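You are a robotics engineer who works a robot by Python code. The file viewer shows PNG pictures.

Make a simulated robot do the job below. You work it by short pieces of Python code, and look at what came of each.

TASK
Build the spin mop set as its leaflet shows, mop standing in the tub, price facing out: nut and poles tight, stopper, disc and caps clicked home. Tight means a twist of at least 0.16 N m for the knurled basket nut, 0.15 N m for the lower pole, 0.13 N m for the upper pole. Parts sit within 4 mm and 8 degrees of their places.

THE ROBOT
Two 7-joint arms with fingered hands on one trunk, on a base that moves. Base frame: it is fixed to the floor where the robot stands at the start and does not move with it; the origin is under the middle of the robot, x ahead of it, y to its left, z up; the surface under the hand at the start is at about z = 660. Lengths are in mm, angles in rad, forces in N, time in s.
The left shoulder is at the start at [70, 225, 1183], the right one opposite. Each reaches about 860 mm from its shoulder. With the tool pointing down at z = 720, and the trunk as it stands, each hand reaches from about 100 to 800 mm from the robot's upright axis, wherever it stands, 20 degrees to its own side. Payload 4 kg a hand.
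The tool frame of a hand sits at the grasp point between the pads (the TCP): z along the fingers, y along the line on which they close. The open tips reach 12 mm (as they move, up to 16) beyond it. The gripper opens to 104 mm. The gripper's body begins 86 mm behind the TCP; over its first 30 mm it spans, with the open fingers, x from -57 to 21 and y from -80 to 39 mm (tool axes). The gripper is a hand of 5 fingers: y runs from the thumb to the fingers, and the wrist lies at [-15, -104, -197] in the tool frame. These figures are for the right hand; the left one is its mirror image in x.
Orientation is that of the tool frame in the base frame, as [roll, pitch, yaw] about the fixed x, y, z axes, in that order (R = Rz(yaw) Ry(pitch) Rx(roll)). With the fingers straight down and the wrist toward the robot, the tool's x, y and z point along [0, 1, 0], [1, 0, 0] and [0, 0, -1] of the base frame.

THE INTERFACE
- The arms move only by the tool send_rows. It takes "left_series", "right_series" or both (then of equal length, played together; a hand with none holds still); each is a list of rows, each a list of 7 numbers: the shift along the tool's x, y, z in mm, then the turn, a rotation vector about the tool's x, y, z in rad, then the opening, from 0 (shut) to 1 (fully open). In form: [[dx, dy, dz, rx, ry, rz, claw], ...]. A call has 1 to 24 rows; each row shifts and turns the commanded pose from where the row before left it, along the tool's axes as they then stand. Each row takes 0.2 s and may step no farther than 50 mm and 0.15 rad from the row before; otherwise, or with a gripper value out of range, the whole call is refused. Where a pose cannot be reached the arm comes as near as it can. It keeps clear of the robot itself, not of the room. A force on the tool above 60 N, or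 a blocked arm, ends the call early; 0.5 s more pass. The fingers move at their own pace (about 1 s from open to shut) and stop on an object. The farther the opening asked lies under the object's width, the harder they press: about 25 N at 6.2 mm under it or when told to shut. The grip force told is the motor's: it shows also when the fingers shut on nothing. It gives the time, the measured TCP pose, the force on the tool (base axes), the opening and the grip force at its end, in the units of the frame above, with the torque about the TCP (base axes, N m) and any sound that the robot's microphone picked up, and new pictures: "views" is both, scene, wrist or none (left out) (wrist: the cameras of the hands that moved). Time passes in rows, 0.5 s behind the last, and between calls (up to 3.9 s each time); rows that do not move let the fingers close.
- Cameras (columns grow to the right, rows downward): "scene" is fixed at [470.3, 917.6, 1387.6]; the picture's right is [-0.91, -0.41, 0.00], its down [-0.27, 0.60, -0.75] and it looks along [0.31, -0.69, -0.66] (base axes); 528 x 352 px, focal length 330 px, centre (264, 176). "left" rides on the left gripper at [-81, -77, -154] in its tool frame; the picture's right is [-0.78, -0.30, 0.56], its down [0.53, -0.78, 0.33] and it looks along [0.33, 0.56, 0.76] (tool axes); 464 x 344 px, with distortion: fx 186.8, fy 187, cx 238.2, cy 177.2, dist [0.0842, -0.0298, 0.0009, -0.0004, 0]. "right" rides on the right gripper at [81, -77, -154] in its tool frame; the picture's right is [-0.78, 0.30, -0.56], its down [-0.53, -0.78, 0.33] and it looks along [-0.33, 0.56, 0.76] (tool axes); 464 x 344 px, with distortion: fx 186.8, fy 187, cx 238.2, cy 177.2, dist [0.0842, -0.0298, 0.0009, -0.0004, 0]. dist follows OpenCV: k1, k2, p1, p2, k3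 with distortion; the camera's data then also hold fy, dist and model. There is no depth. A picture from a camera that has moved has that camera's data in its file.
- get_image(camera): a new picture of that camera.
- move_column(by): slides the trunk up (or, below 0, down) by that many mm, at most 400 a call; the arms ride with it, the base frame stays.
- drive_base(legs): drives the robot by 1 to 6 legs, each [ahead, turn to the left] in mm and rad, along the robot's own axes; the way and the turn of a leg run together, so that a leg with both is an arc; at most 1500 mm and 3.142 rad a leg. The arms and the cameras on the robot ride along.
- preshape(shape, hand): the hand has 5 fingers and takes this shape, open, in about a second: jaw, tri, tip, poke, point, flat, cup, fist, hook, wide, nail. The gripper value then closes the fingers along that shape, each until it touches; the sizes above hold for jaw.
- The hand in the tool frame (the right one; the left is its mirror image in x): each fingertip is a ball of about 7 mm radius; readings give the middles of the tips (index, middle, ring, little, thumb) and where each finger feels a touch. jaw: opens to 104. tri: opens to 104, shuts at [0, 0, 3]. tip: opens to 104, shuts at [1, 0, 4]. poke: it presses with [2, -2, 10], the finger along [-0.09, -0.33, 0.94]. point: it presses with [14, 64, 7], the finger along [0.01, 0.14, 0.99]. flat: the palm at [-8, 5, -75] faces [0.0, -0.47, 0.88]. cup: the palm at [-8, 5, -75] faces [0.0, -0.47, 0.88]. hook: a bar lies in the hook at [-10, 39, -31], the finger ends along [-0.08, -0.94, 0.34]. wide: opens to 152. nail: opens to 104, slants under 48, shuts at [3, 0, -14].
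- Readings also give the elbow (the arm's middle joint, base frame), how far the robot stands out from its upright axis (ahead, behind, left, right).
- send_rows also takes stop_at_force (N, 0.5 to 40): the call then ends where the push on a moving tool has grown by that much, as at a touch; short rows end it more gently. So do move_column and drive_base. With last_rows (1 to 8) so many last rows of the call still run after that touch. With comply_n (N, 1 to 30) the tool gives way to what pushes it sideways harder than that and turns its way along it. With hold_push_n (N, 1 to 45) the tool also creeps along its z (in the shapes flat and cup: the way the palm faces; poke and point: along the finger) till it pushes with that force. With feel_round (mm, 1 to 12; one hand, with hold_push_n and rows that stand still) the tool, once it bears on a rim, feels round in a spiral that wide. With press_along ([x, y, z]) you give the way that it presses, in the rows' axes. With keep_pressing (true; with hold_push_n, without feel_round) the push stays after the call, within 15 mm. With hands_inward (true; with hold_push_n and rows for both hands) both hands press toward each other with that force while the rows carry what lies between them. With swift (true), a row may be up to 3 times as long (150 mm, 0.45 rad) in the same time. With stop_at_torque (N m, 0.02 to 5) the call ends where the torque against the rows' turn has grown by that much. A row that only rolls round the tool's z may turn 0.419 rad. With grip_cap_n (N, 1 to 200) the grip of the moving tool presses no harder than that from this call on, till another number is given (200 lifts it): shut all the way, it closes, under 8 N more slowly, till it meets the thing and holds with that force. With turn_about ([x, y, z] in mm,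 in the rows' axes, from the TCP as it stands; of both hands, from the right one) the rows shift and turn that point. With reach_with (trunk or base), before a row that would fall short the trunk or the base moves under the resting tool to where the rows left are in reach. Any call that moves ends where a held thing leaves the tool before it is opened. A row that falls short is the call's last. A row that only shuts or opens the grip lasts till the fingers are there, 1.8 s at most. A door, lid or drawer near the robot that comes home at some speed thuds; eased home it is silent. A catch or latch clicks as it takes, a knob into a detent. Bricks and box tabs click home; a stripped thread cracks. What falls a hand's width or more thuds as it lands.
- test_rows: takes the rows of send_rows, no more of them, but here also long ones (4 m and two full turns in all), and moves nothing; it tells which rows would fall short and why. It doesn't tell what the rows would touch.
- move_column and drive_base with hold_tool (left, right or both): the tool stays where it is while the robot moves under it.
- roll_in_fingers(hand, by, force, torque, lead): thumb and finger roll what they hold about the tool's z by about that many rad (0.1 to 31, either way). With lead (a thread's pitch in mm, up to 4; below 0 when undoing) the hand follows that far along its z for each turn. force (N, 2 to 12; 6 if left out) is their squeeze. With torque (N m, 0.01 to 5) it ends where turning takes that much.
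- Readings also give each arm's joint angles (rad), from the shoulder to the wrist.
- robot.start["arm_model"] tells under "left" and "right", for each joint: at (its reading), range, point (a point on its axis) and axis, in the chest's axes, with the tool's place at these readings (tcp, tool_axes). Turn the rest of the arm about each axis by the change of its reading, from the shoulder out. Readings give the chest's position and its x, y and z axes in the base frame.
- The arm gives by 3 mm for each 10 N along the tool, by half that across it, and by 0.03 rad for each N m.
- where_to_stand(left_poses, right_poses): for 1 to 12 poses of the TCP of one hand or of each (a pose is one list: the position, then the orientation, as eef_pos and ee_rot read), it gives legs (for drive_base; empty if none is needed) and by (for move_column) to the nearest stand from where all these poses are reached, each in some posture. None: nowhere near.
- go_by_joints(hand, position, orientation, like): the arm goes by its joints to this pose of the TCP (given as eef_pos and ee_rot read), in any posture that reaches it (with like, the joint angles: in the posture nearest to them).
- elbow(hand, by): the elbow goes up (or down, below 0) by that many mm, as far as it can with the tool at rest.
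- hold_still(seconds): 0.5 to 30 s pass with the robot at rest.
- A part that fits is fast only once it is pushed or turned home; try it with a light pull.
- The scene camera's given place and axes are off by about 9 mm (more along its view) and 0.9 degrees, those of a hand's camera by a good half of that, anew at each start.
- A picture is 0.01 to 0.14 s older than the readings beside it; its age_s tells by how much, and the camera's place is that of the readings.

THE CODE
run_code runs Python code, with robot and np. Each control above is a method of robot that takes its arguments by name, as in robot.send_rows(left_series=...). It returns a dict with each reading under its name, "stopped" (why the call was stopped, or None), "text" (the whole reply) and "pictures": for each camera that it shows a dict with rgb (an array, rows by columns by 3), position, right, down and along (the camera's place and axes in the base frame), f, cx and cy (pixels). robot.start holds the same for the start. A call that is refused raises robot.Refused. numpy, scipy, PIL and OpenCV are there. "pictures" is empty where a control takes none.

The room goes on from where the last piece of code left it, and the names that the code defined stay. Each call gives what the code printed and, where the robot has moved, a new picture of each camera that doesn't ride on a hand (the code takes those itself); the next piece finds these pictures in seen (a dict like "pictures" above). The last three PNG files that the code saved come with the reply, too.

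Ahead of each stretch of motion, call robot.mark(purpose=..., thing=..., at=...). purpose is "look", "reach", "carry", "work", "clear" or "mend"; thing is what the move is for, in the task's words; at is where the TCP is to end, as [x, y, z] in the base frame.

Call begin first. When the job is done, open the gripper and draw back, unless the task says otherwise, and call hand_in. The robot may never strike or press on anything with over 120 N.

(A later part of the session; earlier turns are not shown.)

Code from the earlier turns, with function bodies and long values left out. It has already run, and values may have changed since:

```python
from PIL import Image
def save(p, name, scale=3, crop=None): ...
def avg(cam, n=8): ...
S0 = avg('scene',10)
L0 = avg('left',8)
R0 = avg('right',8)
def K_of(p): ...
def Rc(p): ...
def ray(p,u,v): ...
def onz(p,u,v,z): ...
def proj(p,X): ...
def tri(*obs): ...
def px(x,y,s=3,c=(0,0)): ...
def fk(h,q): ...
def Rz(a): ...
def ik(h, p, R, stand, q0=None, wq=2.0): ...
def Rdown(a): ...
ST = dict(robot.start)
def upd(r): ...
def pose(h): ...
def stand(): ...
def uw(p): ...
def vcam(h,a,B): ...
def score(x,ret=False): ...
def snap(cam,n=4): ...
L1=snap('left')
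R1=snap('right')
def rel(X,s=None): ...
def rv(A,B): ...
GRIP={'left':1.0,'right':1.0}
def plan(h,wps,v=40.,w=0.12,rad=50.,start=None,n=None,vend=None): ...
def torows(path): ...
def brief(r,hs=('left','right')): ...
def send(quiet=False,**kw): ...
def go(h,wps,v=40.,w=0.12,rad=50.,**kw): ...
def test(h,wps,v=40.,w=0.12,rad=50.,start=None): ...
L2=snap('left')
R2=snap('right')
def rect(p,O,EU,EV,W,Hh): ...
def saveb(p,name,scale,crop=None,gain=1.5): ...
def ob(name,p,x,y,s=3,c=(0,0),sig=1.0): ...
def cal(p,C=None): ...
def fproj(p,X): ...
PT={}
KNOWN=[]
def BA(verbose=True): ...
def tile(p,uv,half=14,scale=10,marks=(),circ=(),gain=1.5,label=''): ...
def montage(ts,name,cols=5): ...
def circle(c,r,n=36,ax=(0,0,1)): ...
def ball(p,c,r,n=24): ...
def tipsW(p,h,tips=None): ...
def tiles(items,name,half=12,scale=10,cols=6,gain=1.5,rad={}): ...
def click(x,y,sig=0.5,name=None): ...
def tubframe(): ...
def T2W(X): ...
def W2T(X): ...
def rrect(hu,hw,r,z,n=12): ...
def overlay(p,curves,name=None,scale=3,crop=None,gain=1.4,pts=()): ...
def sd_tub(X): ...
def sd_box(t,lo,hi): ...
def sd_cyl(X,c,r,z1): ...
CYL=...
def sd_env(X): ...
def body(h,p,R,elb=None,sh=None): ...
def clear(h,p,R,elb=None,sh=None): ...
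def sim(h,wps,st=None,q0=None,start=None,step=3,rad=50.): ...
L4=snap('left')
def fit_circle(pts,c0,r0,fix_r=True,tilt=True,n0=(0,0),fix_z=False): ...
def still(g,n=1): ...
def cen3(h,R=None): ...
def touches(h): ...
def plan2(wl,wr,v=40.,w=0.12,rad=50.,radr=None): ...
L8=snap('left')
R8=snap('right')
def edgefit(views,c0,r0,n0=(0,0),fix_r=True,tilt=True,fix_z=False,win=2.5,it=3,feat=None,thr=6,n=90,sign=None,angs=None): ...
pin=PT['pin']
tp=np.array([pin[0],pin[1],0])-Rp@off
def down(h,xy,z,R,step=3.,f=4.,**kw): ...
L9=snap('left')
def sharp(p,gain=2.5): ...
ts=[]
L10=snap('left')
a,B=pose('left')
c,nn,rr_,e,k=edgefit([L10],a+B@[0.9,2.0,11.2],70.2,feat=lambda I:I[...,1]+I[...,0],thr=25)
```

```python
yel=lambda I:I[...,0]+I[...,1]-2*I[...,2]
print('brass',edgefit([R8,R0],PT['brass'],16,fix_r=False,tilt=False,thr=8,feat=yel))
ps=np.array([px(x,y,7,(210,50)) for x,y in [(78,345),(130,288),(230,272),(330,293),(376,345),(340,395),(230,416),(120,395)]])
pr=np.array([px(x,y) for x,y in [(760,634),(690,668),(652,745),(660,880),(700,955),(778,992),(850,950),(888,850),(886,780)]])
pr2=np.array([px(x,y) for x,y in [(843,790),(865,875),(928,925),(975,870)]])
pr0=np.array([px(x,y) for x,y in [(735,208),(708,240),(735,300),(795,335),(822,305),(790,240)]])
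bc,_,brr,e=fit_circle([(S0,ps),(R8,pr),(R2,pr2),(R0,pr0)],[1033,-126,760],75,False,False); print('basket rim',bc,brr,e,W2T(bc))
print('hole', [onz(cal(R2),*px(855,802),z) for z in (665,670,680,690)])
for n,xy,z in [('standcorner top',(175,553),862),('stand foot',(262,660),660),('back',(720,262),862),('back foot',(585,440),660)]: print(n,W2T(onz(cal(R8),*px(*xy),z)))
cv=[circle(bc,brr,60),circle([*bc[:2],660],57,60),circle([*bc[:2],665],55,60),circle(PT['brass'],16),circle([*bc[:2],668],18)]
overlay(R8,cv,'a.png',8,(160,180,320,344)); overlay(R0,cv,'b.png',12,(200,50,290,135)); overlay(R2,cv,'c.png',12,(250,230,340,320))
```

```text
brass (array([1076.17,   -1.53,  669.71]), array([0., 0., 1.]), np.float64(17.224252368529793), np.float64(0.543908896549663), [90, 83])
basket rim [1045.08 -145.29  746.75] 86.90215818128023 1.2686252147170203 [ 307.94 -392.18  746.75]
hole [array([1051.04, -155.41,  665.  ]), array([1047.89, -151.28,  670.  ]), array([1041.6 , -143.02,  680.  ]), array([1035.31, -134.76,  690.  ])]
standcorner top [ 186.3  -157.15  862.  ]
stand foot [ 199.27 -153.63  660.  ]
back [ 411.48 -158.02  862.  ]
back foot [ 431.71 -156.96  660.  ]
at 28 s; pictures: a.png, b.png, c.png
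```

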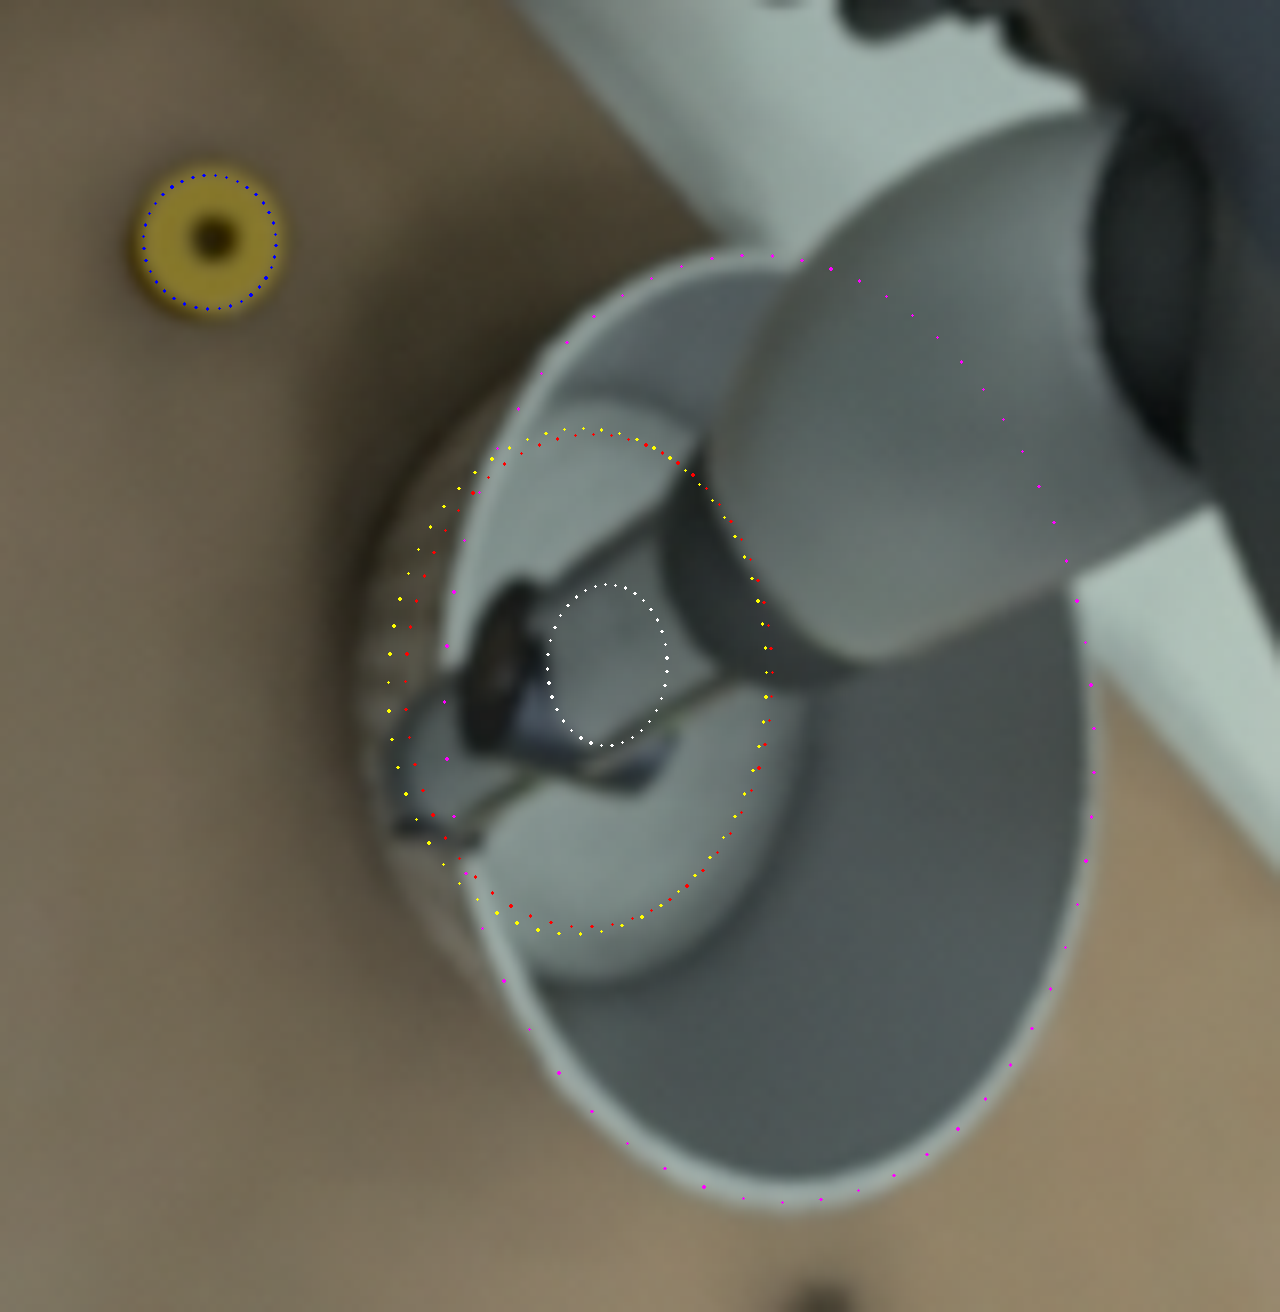

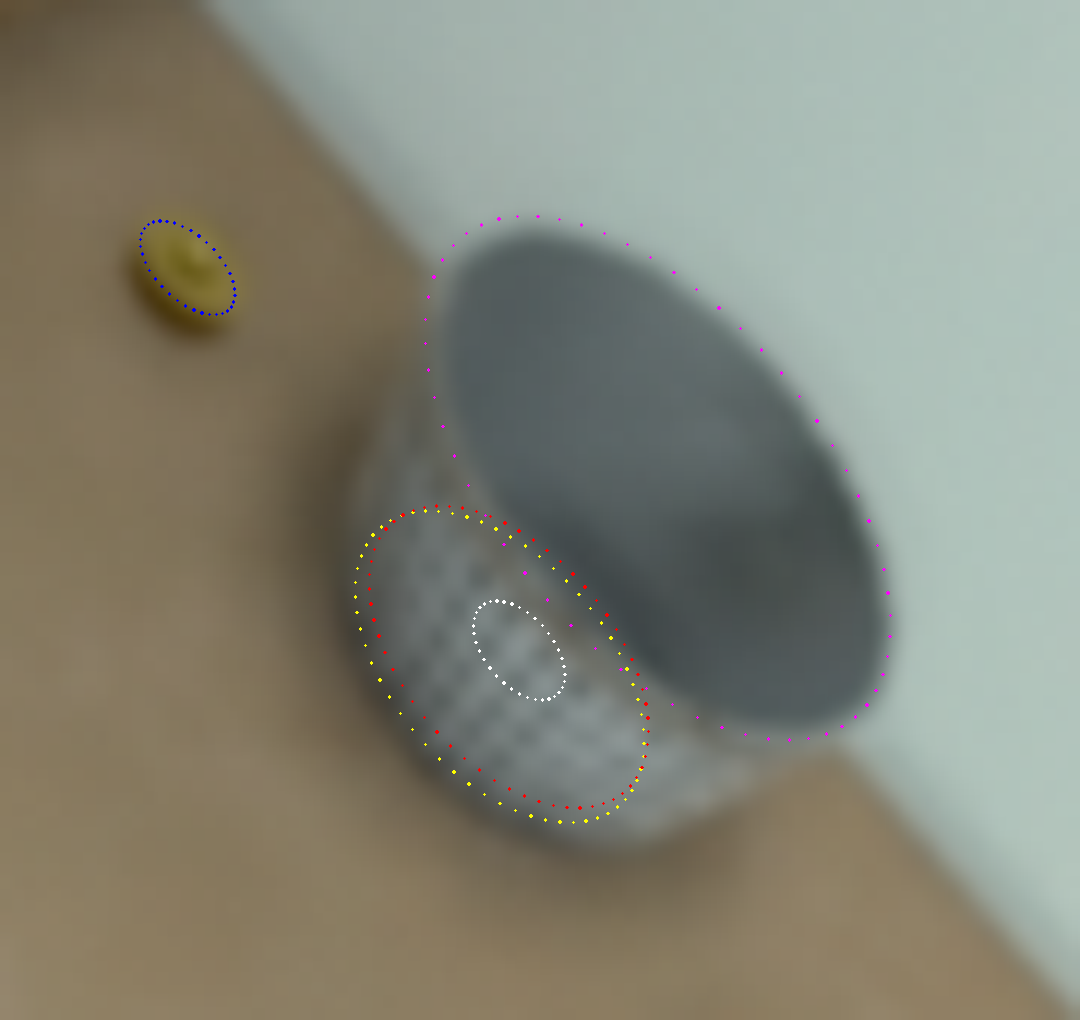

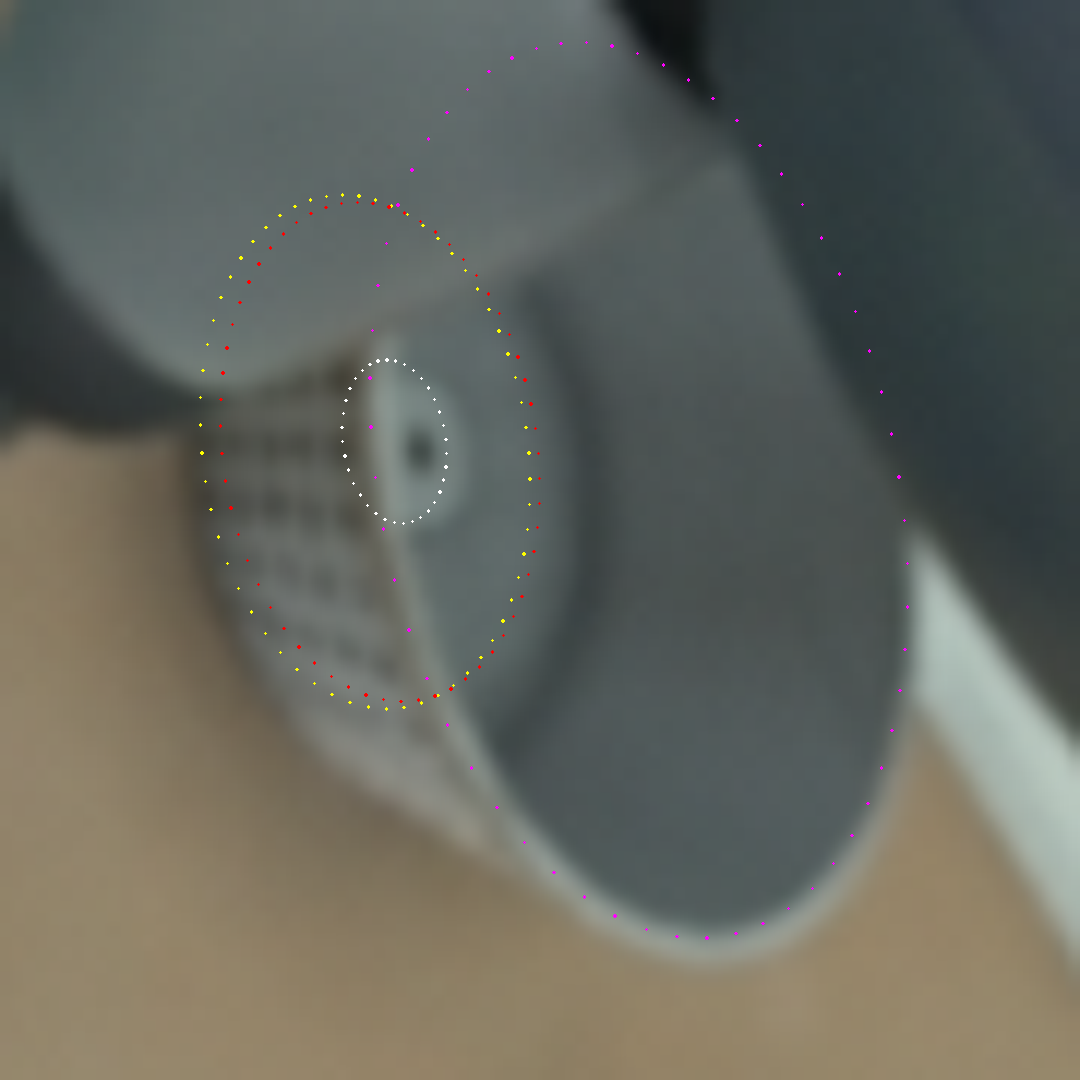

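```python
CYL['basket']=(np.array([1045,-145.]),89,749)
br=np.array([1076.2,-1.5,669.7]); Rb=Rdown(0.25)
robot.mark(purpose='clear',thing='green disc',at=[620,560,950])
a,B=pose('left')
r=send(left=[[0,0,-4,0,0,0,0.0],[0,0,-3,0,0,0,0.0],[0,0,0,0,0,0,0.42]],grip_cap_n=200)
robot.mark(purpose='reach',thing='brass bush',at=[br[0],br[1],672])
r=upd(robot.preshape(shape='tri',hand='right')); GRIP['right']=1.0
a,B=pose('left')
wl=[([a[0],a[1],790],None),([a[0]-5,a[1]+15,910],Rdown(-1.8)),([700,400,950],Rdown(-1.1)),([620,560,950],Rdown(-0.55))]
wr=[([br[0]-3,br[1],790],Rb,0.5),([br[0],br[1],715],Rb,0.5)]
sim('left',wl,step=4); sim('right',wr+[([br[0],br[1],672],Rb)],step=2)
```

```text
t=29.5 stopped=None
 left p=[801.9 191.  694.9] yaw=-1.973 z=[0.009, -0.006, -1.0] F=[-0.6, -0.6, 12.4] T=[0.08, 0.08, 0.02] gap=52.4 gf=0.0 elbow=[585.2, 424.8, 958.9] q=[0.8, 0.02, -1.15, 0.97, 1.39, -1.36, -1.58]
 left_touch: [[-13.0, 35.1, 12.5], [9.3, 32.3, 12.1], -, -, [-4.0, -36.9, 11.8]] | left joints allow a turn about the tool's z of: [0.698, -2.269]
[802. 192. 695.] e=0 [ 0.8   0.02 -1.15  0.97  1.39 -1.36 -1.58] elb [586. 425. 958.] [(31, 'cam', 'tub'), (65, 'palm', 'table')]
[800. 197. 829.] e=0 [ 0.91  0.13 -1.07  1.35  1.45 -1.51 -1.22] elb [596. 468. 988.] [(79, 'palm', 'tub'), (146, 'palm', 'stand')]
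[759. 283. 926.] e=0 [ 0.89  0.46 -0.88  1.83  1.48 -1.53 -0.72] elb [ 541.  561. 1002.] [(128, 'palm', 'tub'), (226, 'elbow', 'teal')]
[692. 417. 949.] e=0 [ 0.66  0.96 -0.59  2.15  1.53 -1.38 -0.46] elb [ 396.  651. 1035.] [(131, 'palm', 'tub'), (237, 'palm', 'holder')]
[625. 550. 950.] e=0 [ 0.37  1.72 -0.58  2.2   1.88 -0.73 -0.53] elb [ 249.  669. 1225.] [(168, 'palm', 'tub'), (249, 'palm', 'teal')]
[620. 560. 950.] e=0 [ 0.38  1.76 -0.62  2.19  1.92 -0.69 -0.55] elb [ 244.  666. 1237.] [(174, 'palm', 'tub'), (248, 'palm', 'teal')]
[1034.  -14.  862.] e=0 [ 0.43  0.38  0.    1.71  0.23 -1.5   0.24] elb [ 675. -135.  912.] [(97, 'palm', 'stand'), (99, 'palm', 'leaf')]
[1057.   -7.  819.] e=0 [ 0.44  0.37 -0.02  1.53  0.28 -1.33  0.14] elb [ 679. -131.  913.] [(68, 'palm', 'stand'), (76, 'cam', 'leaf')]
[1075.   -1.  749.] e=0 [ 0.45  0.34 -0.05  1.3   0.31 -1.1   0.04] elb [ 679. -122.  911.] [(44, 'cam', 'stand'), (46, 'palm', 'basket')]
[1076.   -2.  682.] e=0 [ 0.45  0.31 -0.07  1.09  0.31 -0.89 -0.01] elb [ 677. -111.  908.] [(10, 'palm', 'basket'), (21, 'cam', 'stand')]
[1076.   -2.  672.] e=0 [ 0.45  0.3  -0.07  1.05  0.31 -0.86 -0.02] elb [ 678. -109.  908.] [(3, 'palm', 'basket'), (21, 'cam', 'stand')]
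at 30 s; pictures: scene
```

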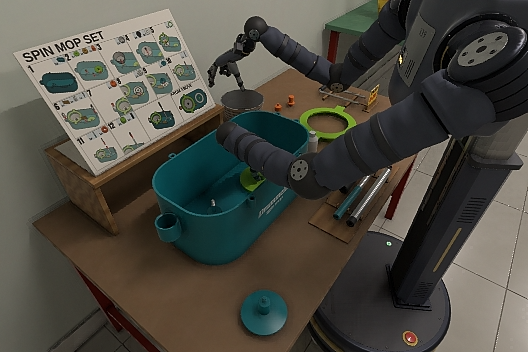

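```python
wl=[([a[0],a[1],790],None),([a[0]-5,a[1]+15,910],Rdown(-1.8)),([700,380,950],Rdown(-1.0)),([650,540,950],Rdown(-0.35))]
rl,rr=plan2(wl,wr,rad=40); print(len(rl))
r=send(left=rl,right=rr)
L11=snap('left'); R11=snap('right'); S11=snap('scene',8)
d=np.abs(S11['rgb']-S0['rgb']).sum(2); Image.fromarray(np.clip(d*3,0,255).astype(np.uint8)).resize((1584,1056)).save('c.png')
cv=[rrect(123,230,90,848),circle([*PT['pin'][:2],684],70.2,60),circle(PT['drain'],16),circle(PT['shaft'],4),circle(PT['sockF'],6),circle(PT['sockB'],6),circle(br,17.2)]
overlay(L11,cv,'a.png',3); overlay(R11,cv+[tipsW(R11,'right',ST['right_fingertips'])],'b.png',3)
```

```text
19
t=31.8 stopped=stopped in row 5 (left hand): the held thing left the tool; the commanded pose is now the measured one
 left p=[800.8 195.1 794. ] yaw=-1.951 z=[0.014, -0.004, -1.0] F=[0.5, 0.4, 0.8] T=[0.02, 0.0, -0.01] gap=42.6 gf=0.1 elbow=[589.4, 458.7, 975.3] q=[0.87, 0.11, -1.09, 1.28, 1.41, -1.49, -1.32]
 right p=[1045.3  -12.   840.5] yaw=0.145 z=[-0.005, 0.002, -1.0] F=[0.0, -0.5, -0.7] T=[-0.02, 0.01, 0.03] gap=79.8 gf=19.5 elbow=[678.9, -135.2, 910.9] q=[0.44, 0.37, -0.01, 1.62, 0.26, -1.42, 0.19]
 left joints allow a turn about the tool's z of: [1.92, -2.443] | right joints allow a turn about the tool's z of: [2.443, -2.094] | stopped in row 5 (left hand): the held thing left the tool; the commanded pose is now the measured one
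at 32 s; pictures: scene, c.png, a.png, b.png
```

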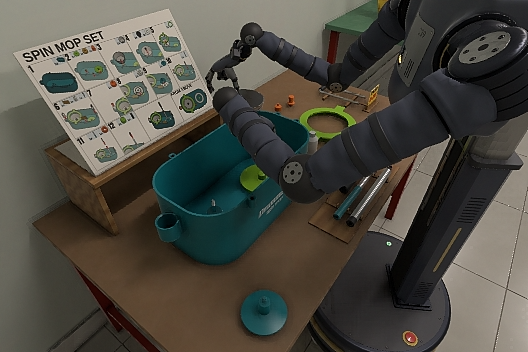

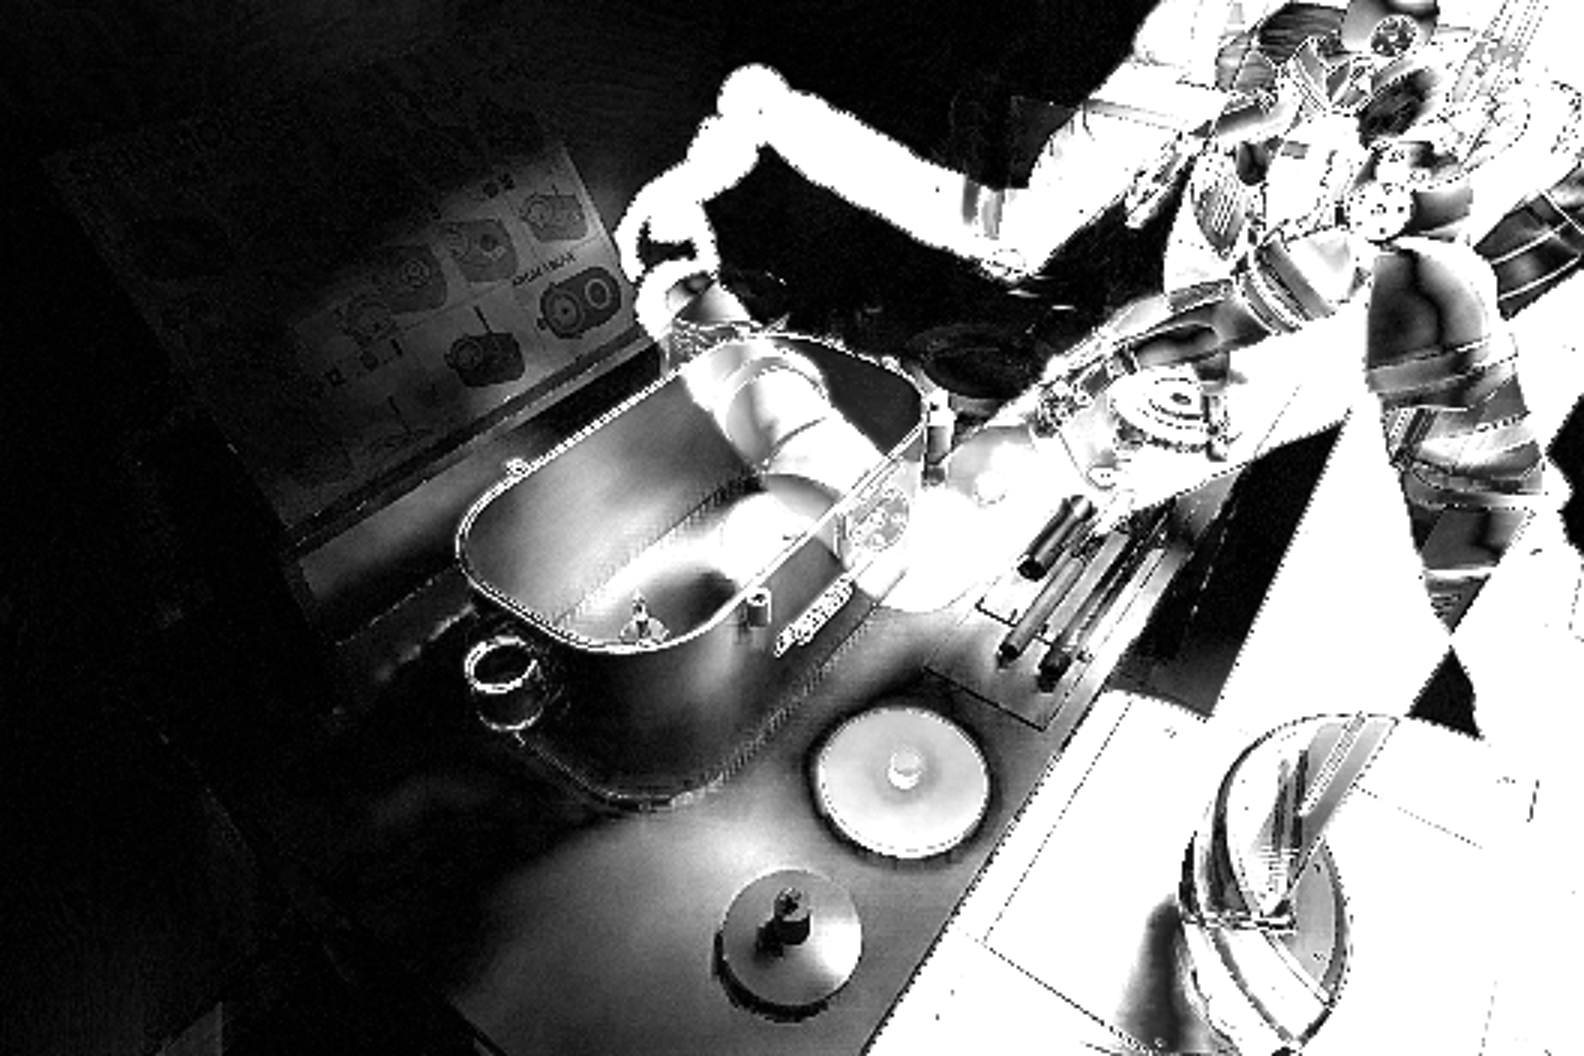

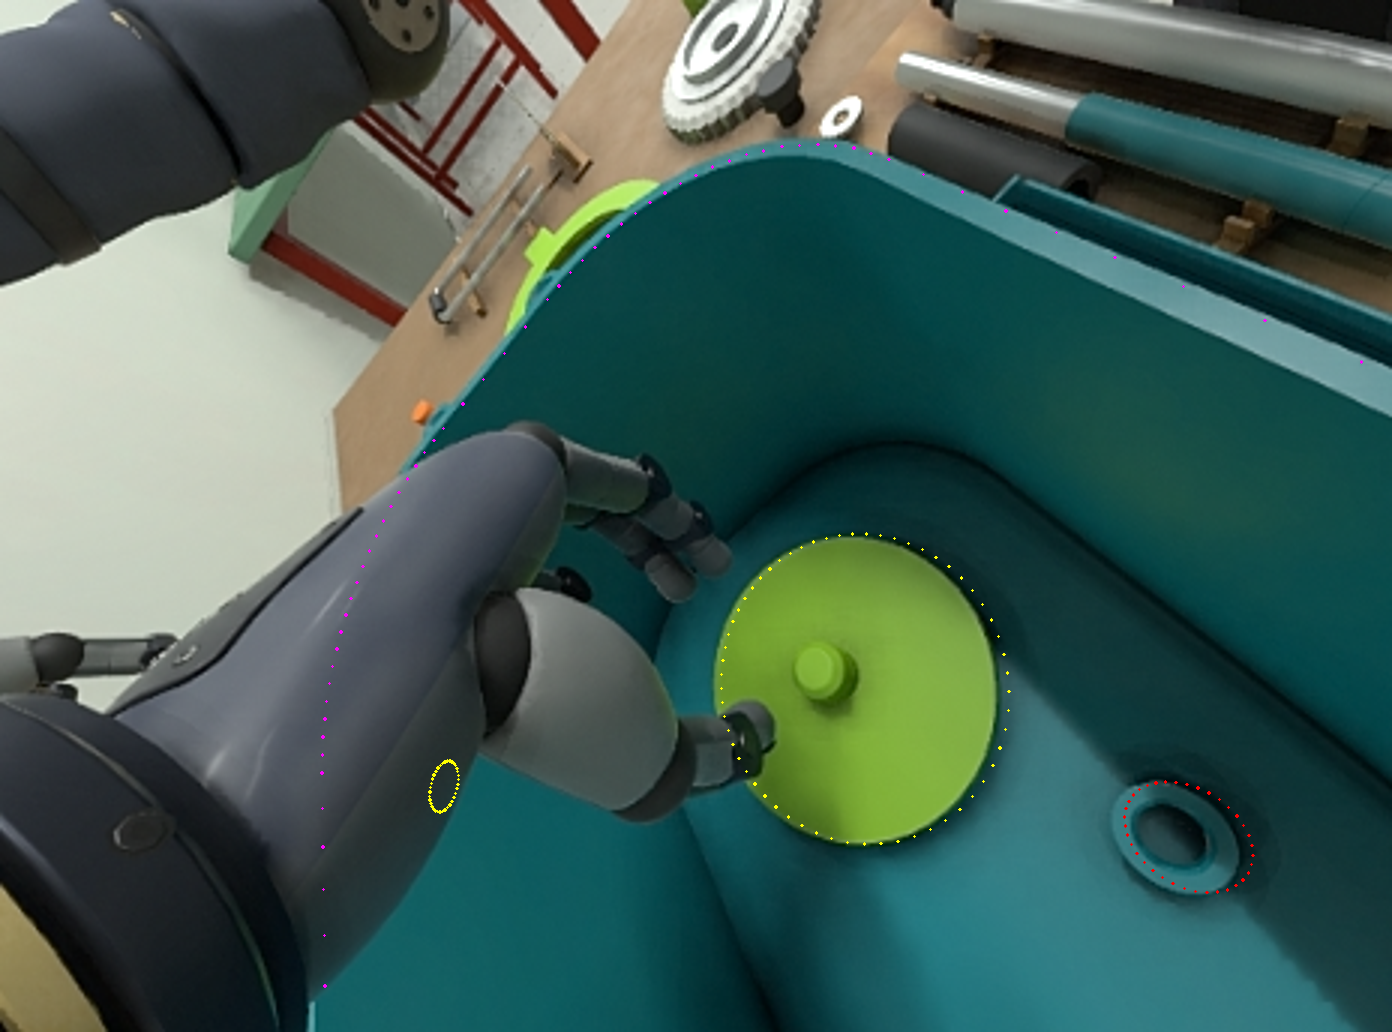

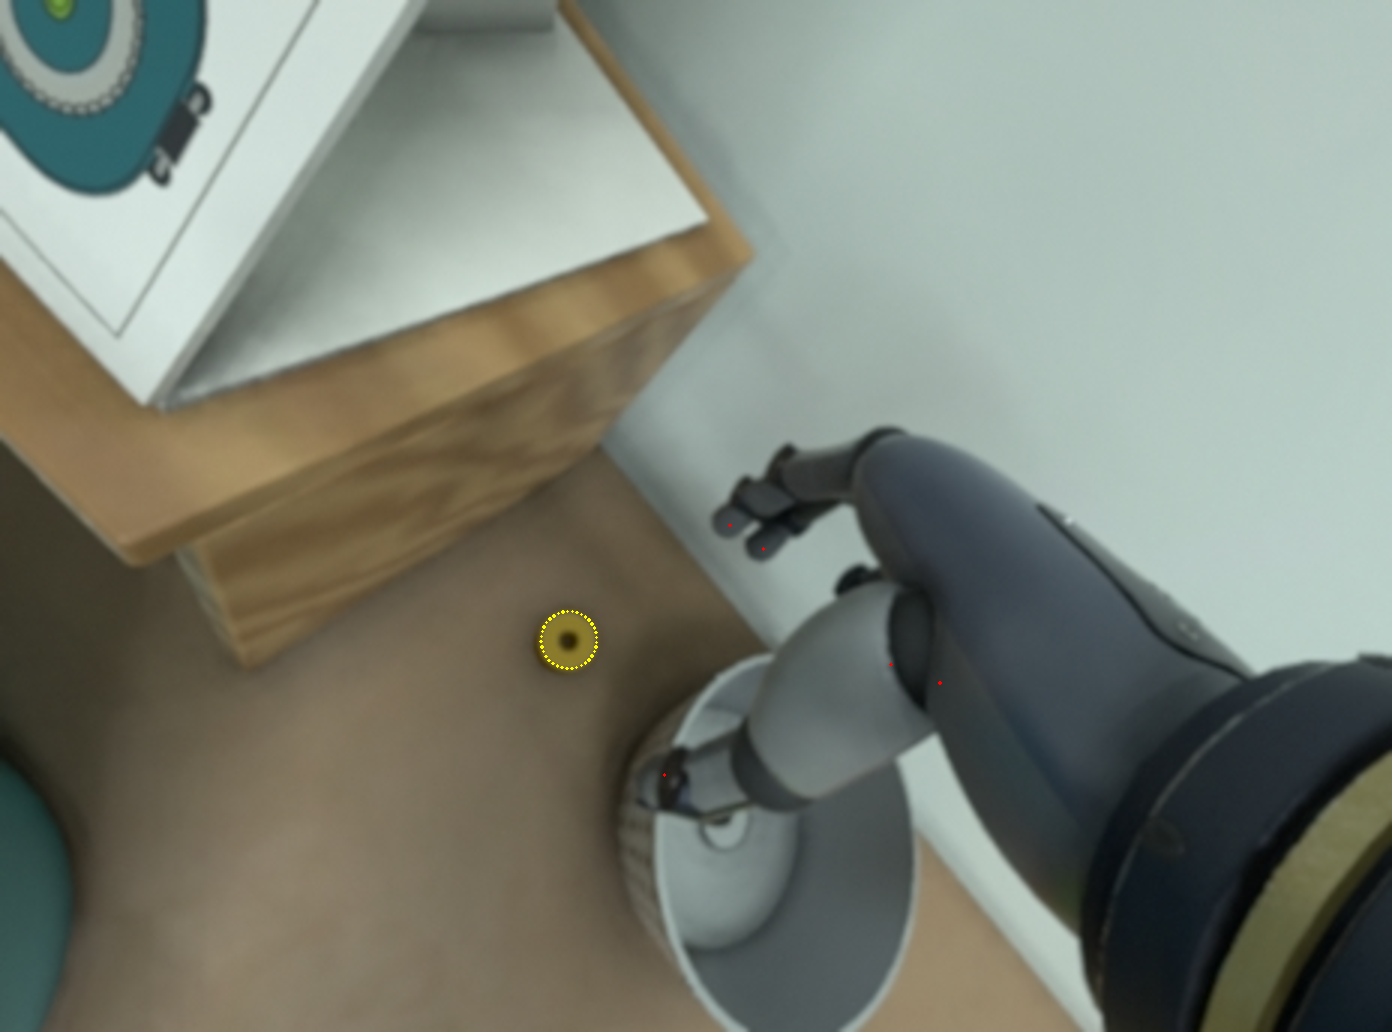

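```python
a,B=pose('left')
wl=[([a[0]-5,a[1]+15,910],Rdown(-1.8)),([700,380,950],Rdown(-1.0)),([650,540,950],Rdown(-0.35))]
GRIP['right']=0.75
rl,rr=plan2(wl,wr,rad=40); print(len(rl))
r=send(left=rl,right=rr)
L12=snap('left'); R12=snap('right'); S12=snap('scene',8)
overlay(L12,cv,'a.png',3); overlay(R12,[circle(br,17.2),circle(br,5),tipsW(R12,'right',ST['right_fingertips'])],'b.png',10,(150,140,310,300))
print(ST['right_fingertips'])
```

```text
17
t=35.7 stopped=None
 left p=[650.7 540.4 951. ] yaw=-0.351 z=[-0.002, -0.003, -1.0] F=[-1.1, -0.1, -0.5] T=[0.0, 0.01, -0.01] gap=43.6 gf=0.0 elbow=[261.7, 677.6, 1201.5] q=[0.12, 1.64, -0.28, 2.26, 1.53, -0.76, -0.01]
 right p=[1077.2   -0.3  715.5] yaw=0.245 z=[0.003, -0.002, -1.0] F=[-1.3, -0.5, -0.5] T=[0.03, -0.01, 0.01] gap=52.3 gf=0.0 elbow=[679.3, -116.2, 907.4] q=[0.45, 0.33, -0.06, 1.2, 0.3, -1.0, 0.03]
 left joints allow a turn about the tool's z of: [3.316, -1.396] | right joints allow a turn about the tool's z of: [1.745, -1.047]
[[10.0, 32.3, 4.4], [-8.7, 33.4, 3.7], [-24.9, -7.4, -55.3], [-35.3, -7.4, -61.7], [0.1, -34.1, 2.8]]
at 36 s; pictures: scene, a.png, b.png
```

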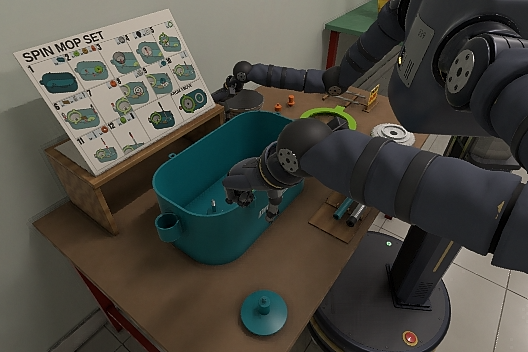

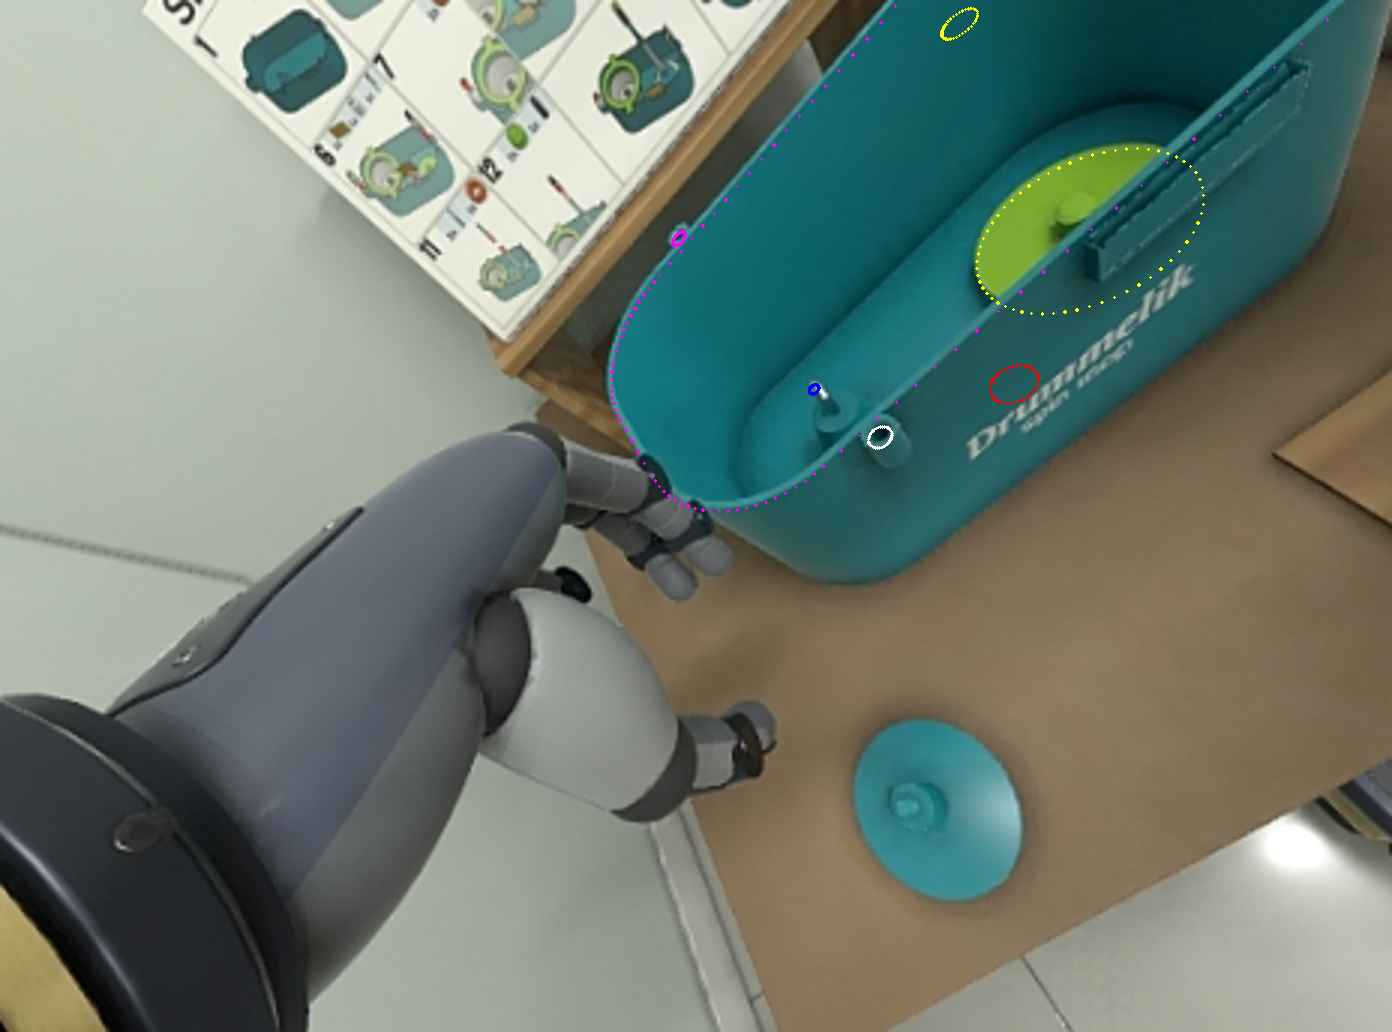

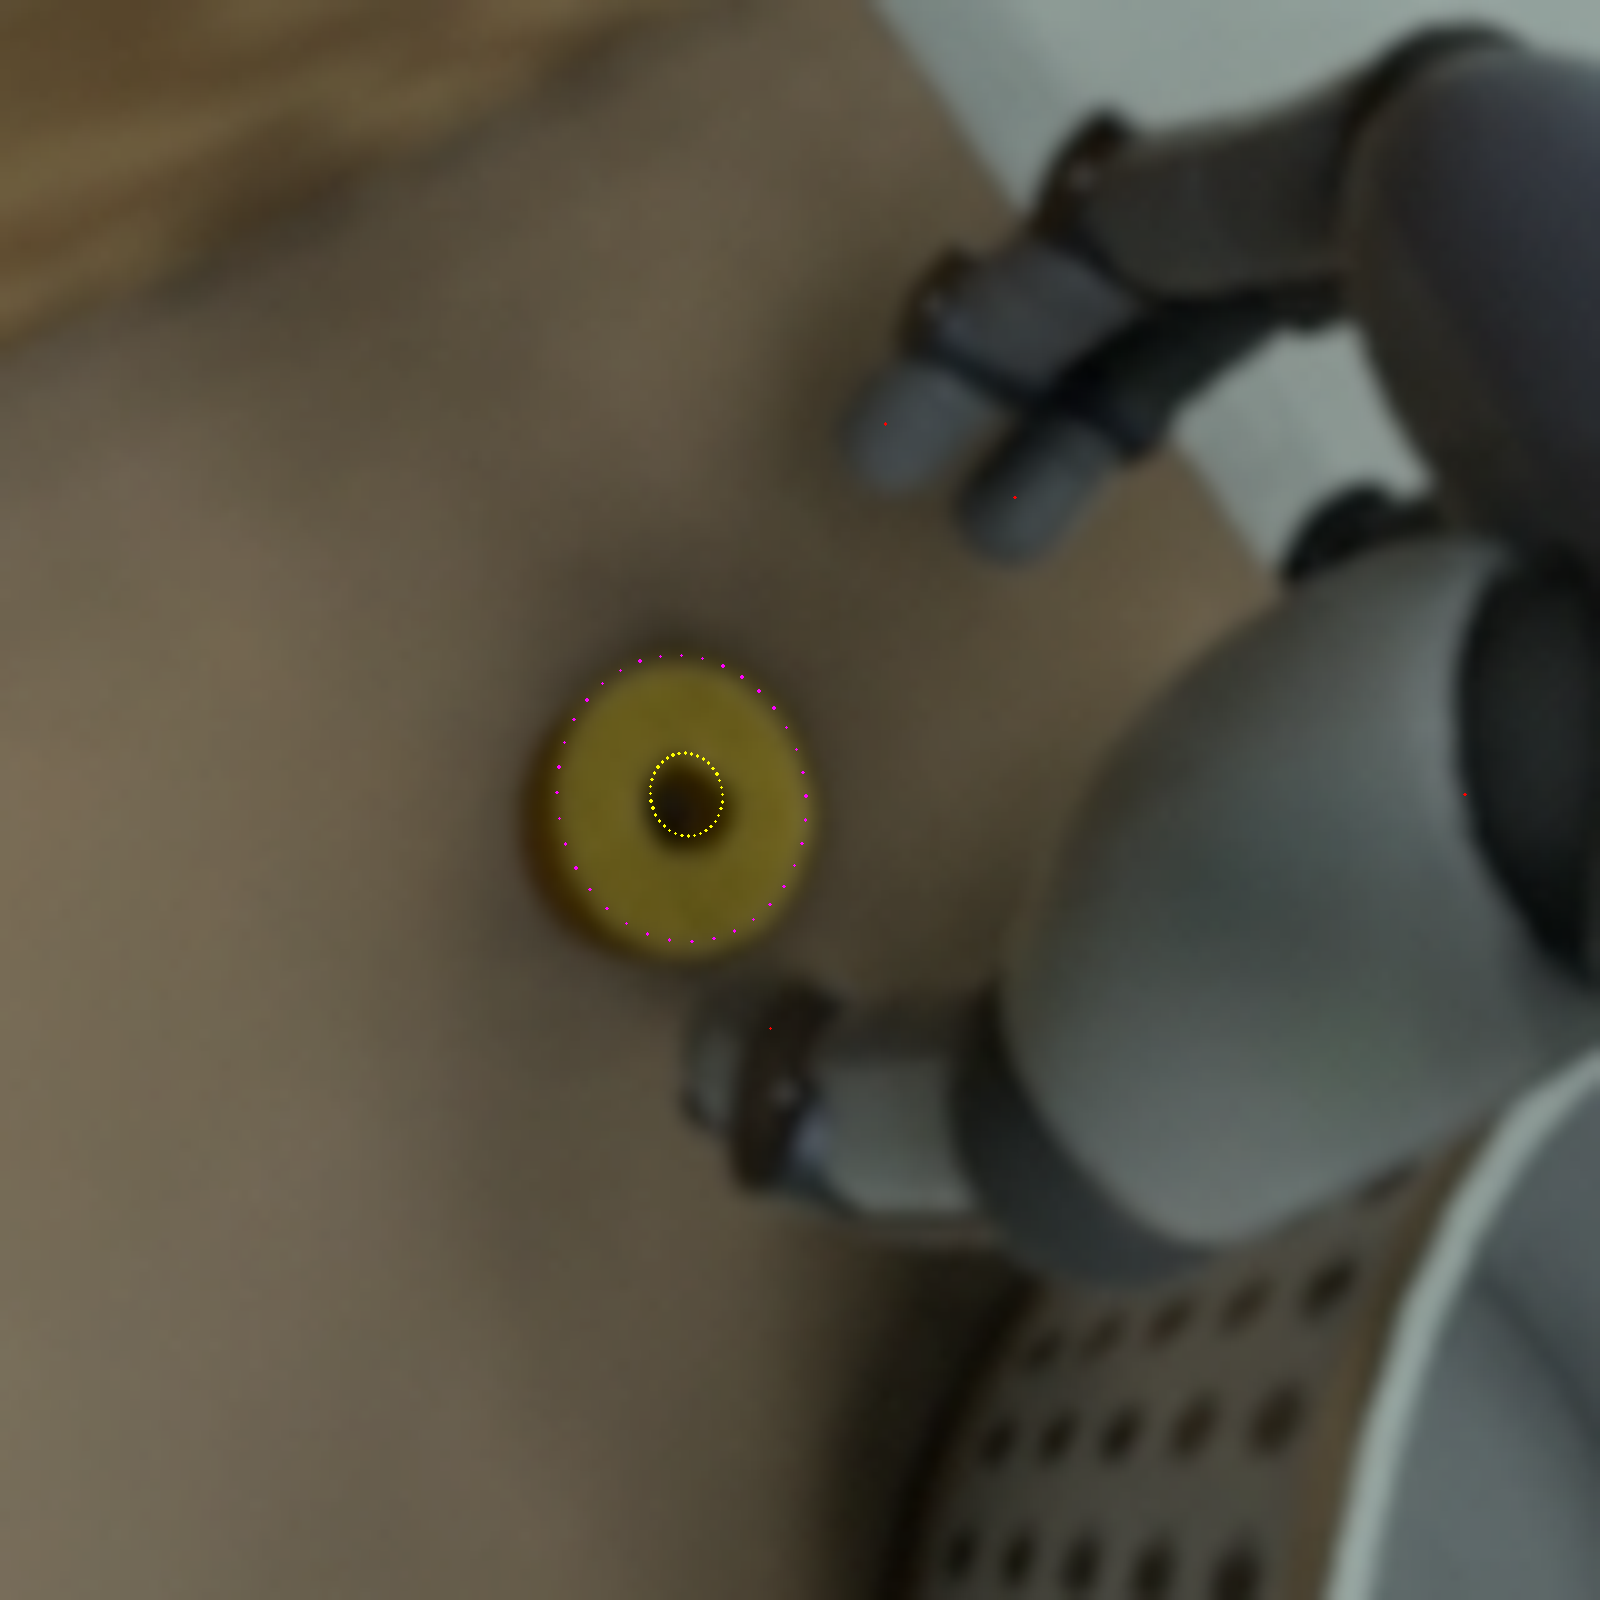

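```python
ob('brass',R12,686,810,10,(150,140),0.5); ob('brass',R11,568,641,3,(0,0),0.7)
T=tipsW(R12,'right',ST['right_fingertips'])
KNOWN.append((R12['id'],T[0],*px(898,436,10,(150,140)),1.0)); KNOWN.append((R12['id'],T[1],*px(1015,510,10,(150,140)),1.0))
ob('leafBL',L12,503,337); ob('bFL',L12,1272,455)
BA(['brass']); br=PT['brass']
print(edgefit([R8,R11,R12],br,17.2,fix_r=False,tilt=False,thr=8,feat=yel))
tb=br-Rb@[0.5,-0.3,0]
robot.mark(purpose='reach',thing='brass bush',at=[tb[0],tb[1],672])
r=go('right',[([tb[0],tb[1],682],Rb,0.47)],v=15)
r=down('right',tb,667,Rb,step=2.5,f=2.5)
R13=snap('right'); overlay(R13,[circle(br,17.2),circle(br,5),tipsW(R13,'right',ST['right_fingertips'])],'b.png',10,(150,140,310,300)); print(ST['right_fingertips'])
```

```text
scene [ 2.23 -1.63  3.47 -1.85  0.4   8.43] +- [3.02 3.8  2.48 4.1  3.34 2.94]
left [ -0.69  -0.46   1.13   3.71  -9.23 -14.1 ] +- [0.78 1.03 0.96 2.39 2.18 1.69]
right [-0.38 -2.35 -9.5   2.89  0.19 -4.75] +- [0.84 0.84 1.23 2.01 2.37 1.42]
brass [1074.8   -1.7  670.5] +- [1.6 1.  2.8] {2: 0.2, 5: 0.4, 18: 0.7, 26: 0.3, 23: 0.5}
known [(1, [-0.5, -2.0]), (1, [0.1, -2.3]), (1, [-0.3, -2.2]), (2, [0.2, 0.9]), (2, [-0.5, 0.3]), (2, [0.1, 0.8]), (26, [-1.1, -0.7]), (26, [0.1, -0.8])]
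(array([1074.33,   -0.85,  672.49]), array([0., 0., 1.]), np.float64(17.1908193868021), np.float64(0.541114674438445), [77, 89, 87])
t=36.9 stopped=None
 right p=[1075.5   -2.5  682.7] yaw=0.255 z=[0.001, -0.001, -1.0] F=[0.5, 1.0, 0.1] T=[-0.01, 0.0, 0.0] gap=48.6 gf=0.0 elbow=[676.6, -117.0, 905.2] q=[0.44, 0.31, -0.07, 1.1, 0.32, -0.9, -0.01]
 right joints allow a turn about the tool's z of: [1.571, -1.047]
t=38.8 stopped=stopped in row 7 (right hand): the force on the tool changed by as much as was asked; the commanded pose now lies on the row's line, as far along as the tool got
 right p=[1074.4   -1.8  672.7] yaw=0.245 z=[-0.001, -0.003, -1.0] F=[0.2, 0.1, -0.3] T=[-0.01, -0.02, 0.01] gap=48.6 gf=0.0 elbow=[676.5, -109.4, 905.6] q=[0.45, 0.3, -0.07, 1.07, 0.3, -0.87, 0.0]
 right_touch: [-, -, -, -, [4.6, -34.9, 11.6]] | right joints allow a turn about the tool's z of: [1.571, -0.873] | stopped in row 7 (right hand): the force on the tool changed by as much as was asked; the commanded pose now lies on the row's line, as far along as the tool got
[[8.9, 30.8, 3.9], [-8.8, 31.7, 3.6], [-24.9, -7.4, -55.3], [-36.3, -8.1, -61.5], [-0.5, -31.6, 2.9]]
at 39 s; pictures: scene, b.png
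```

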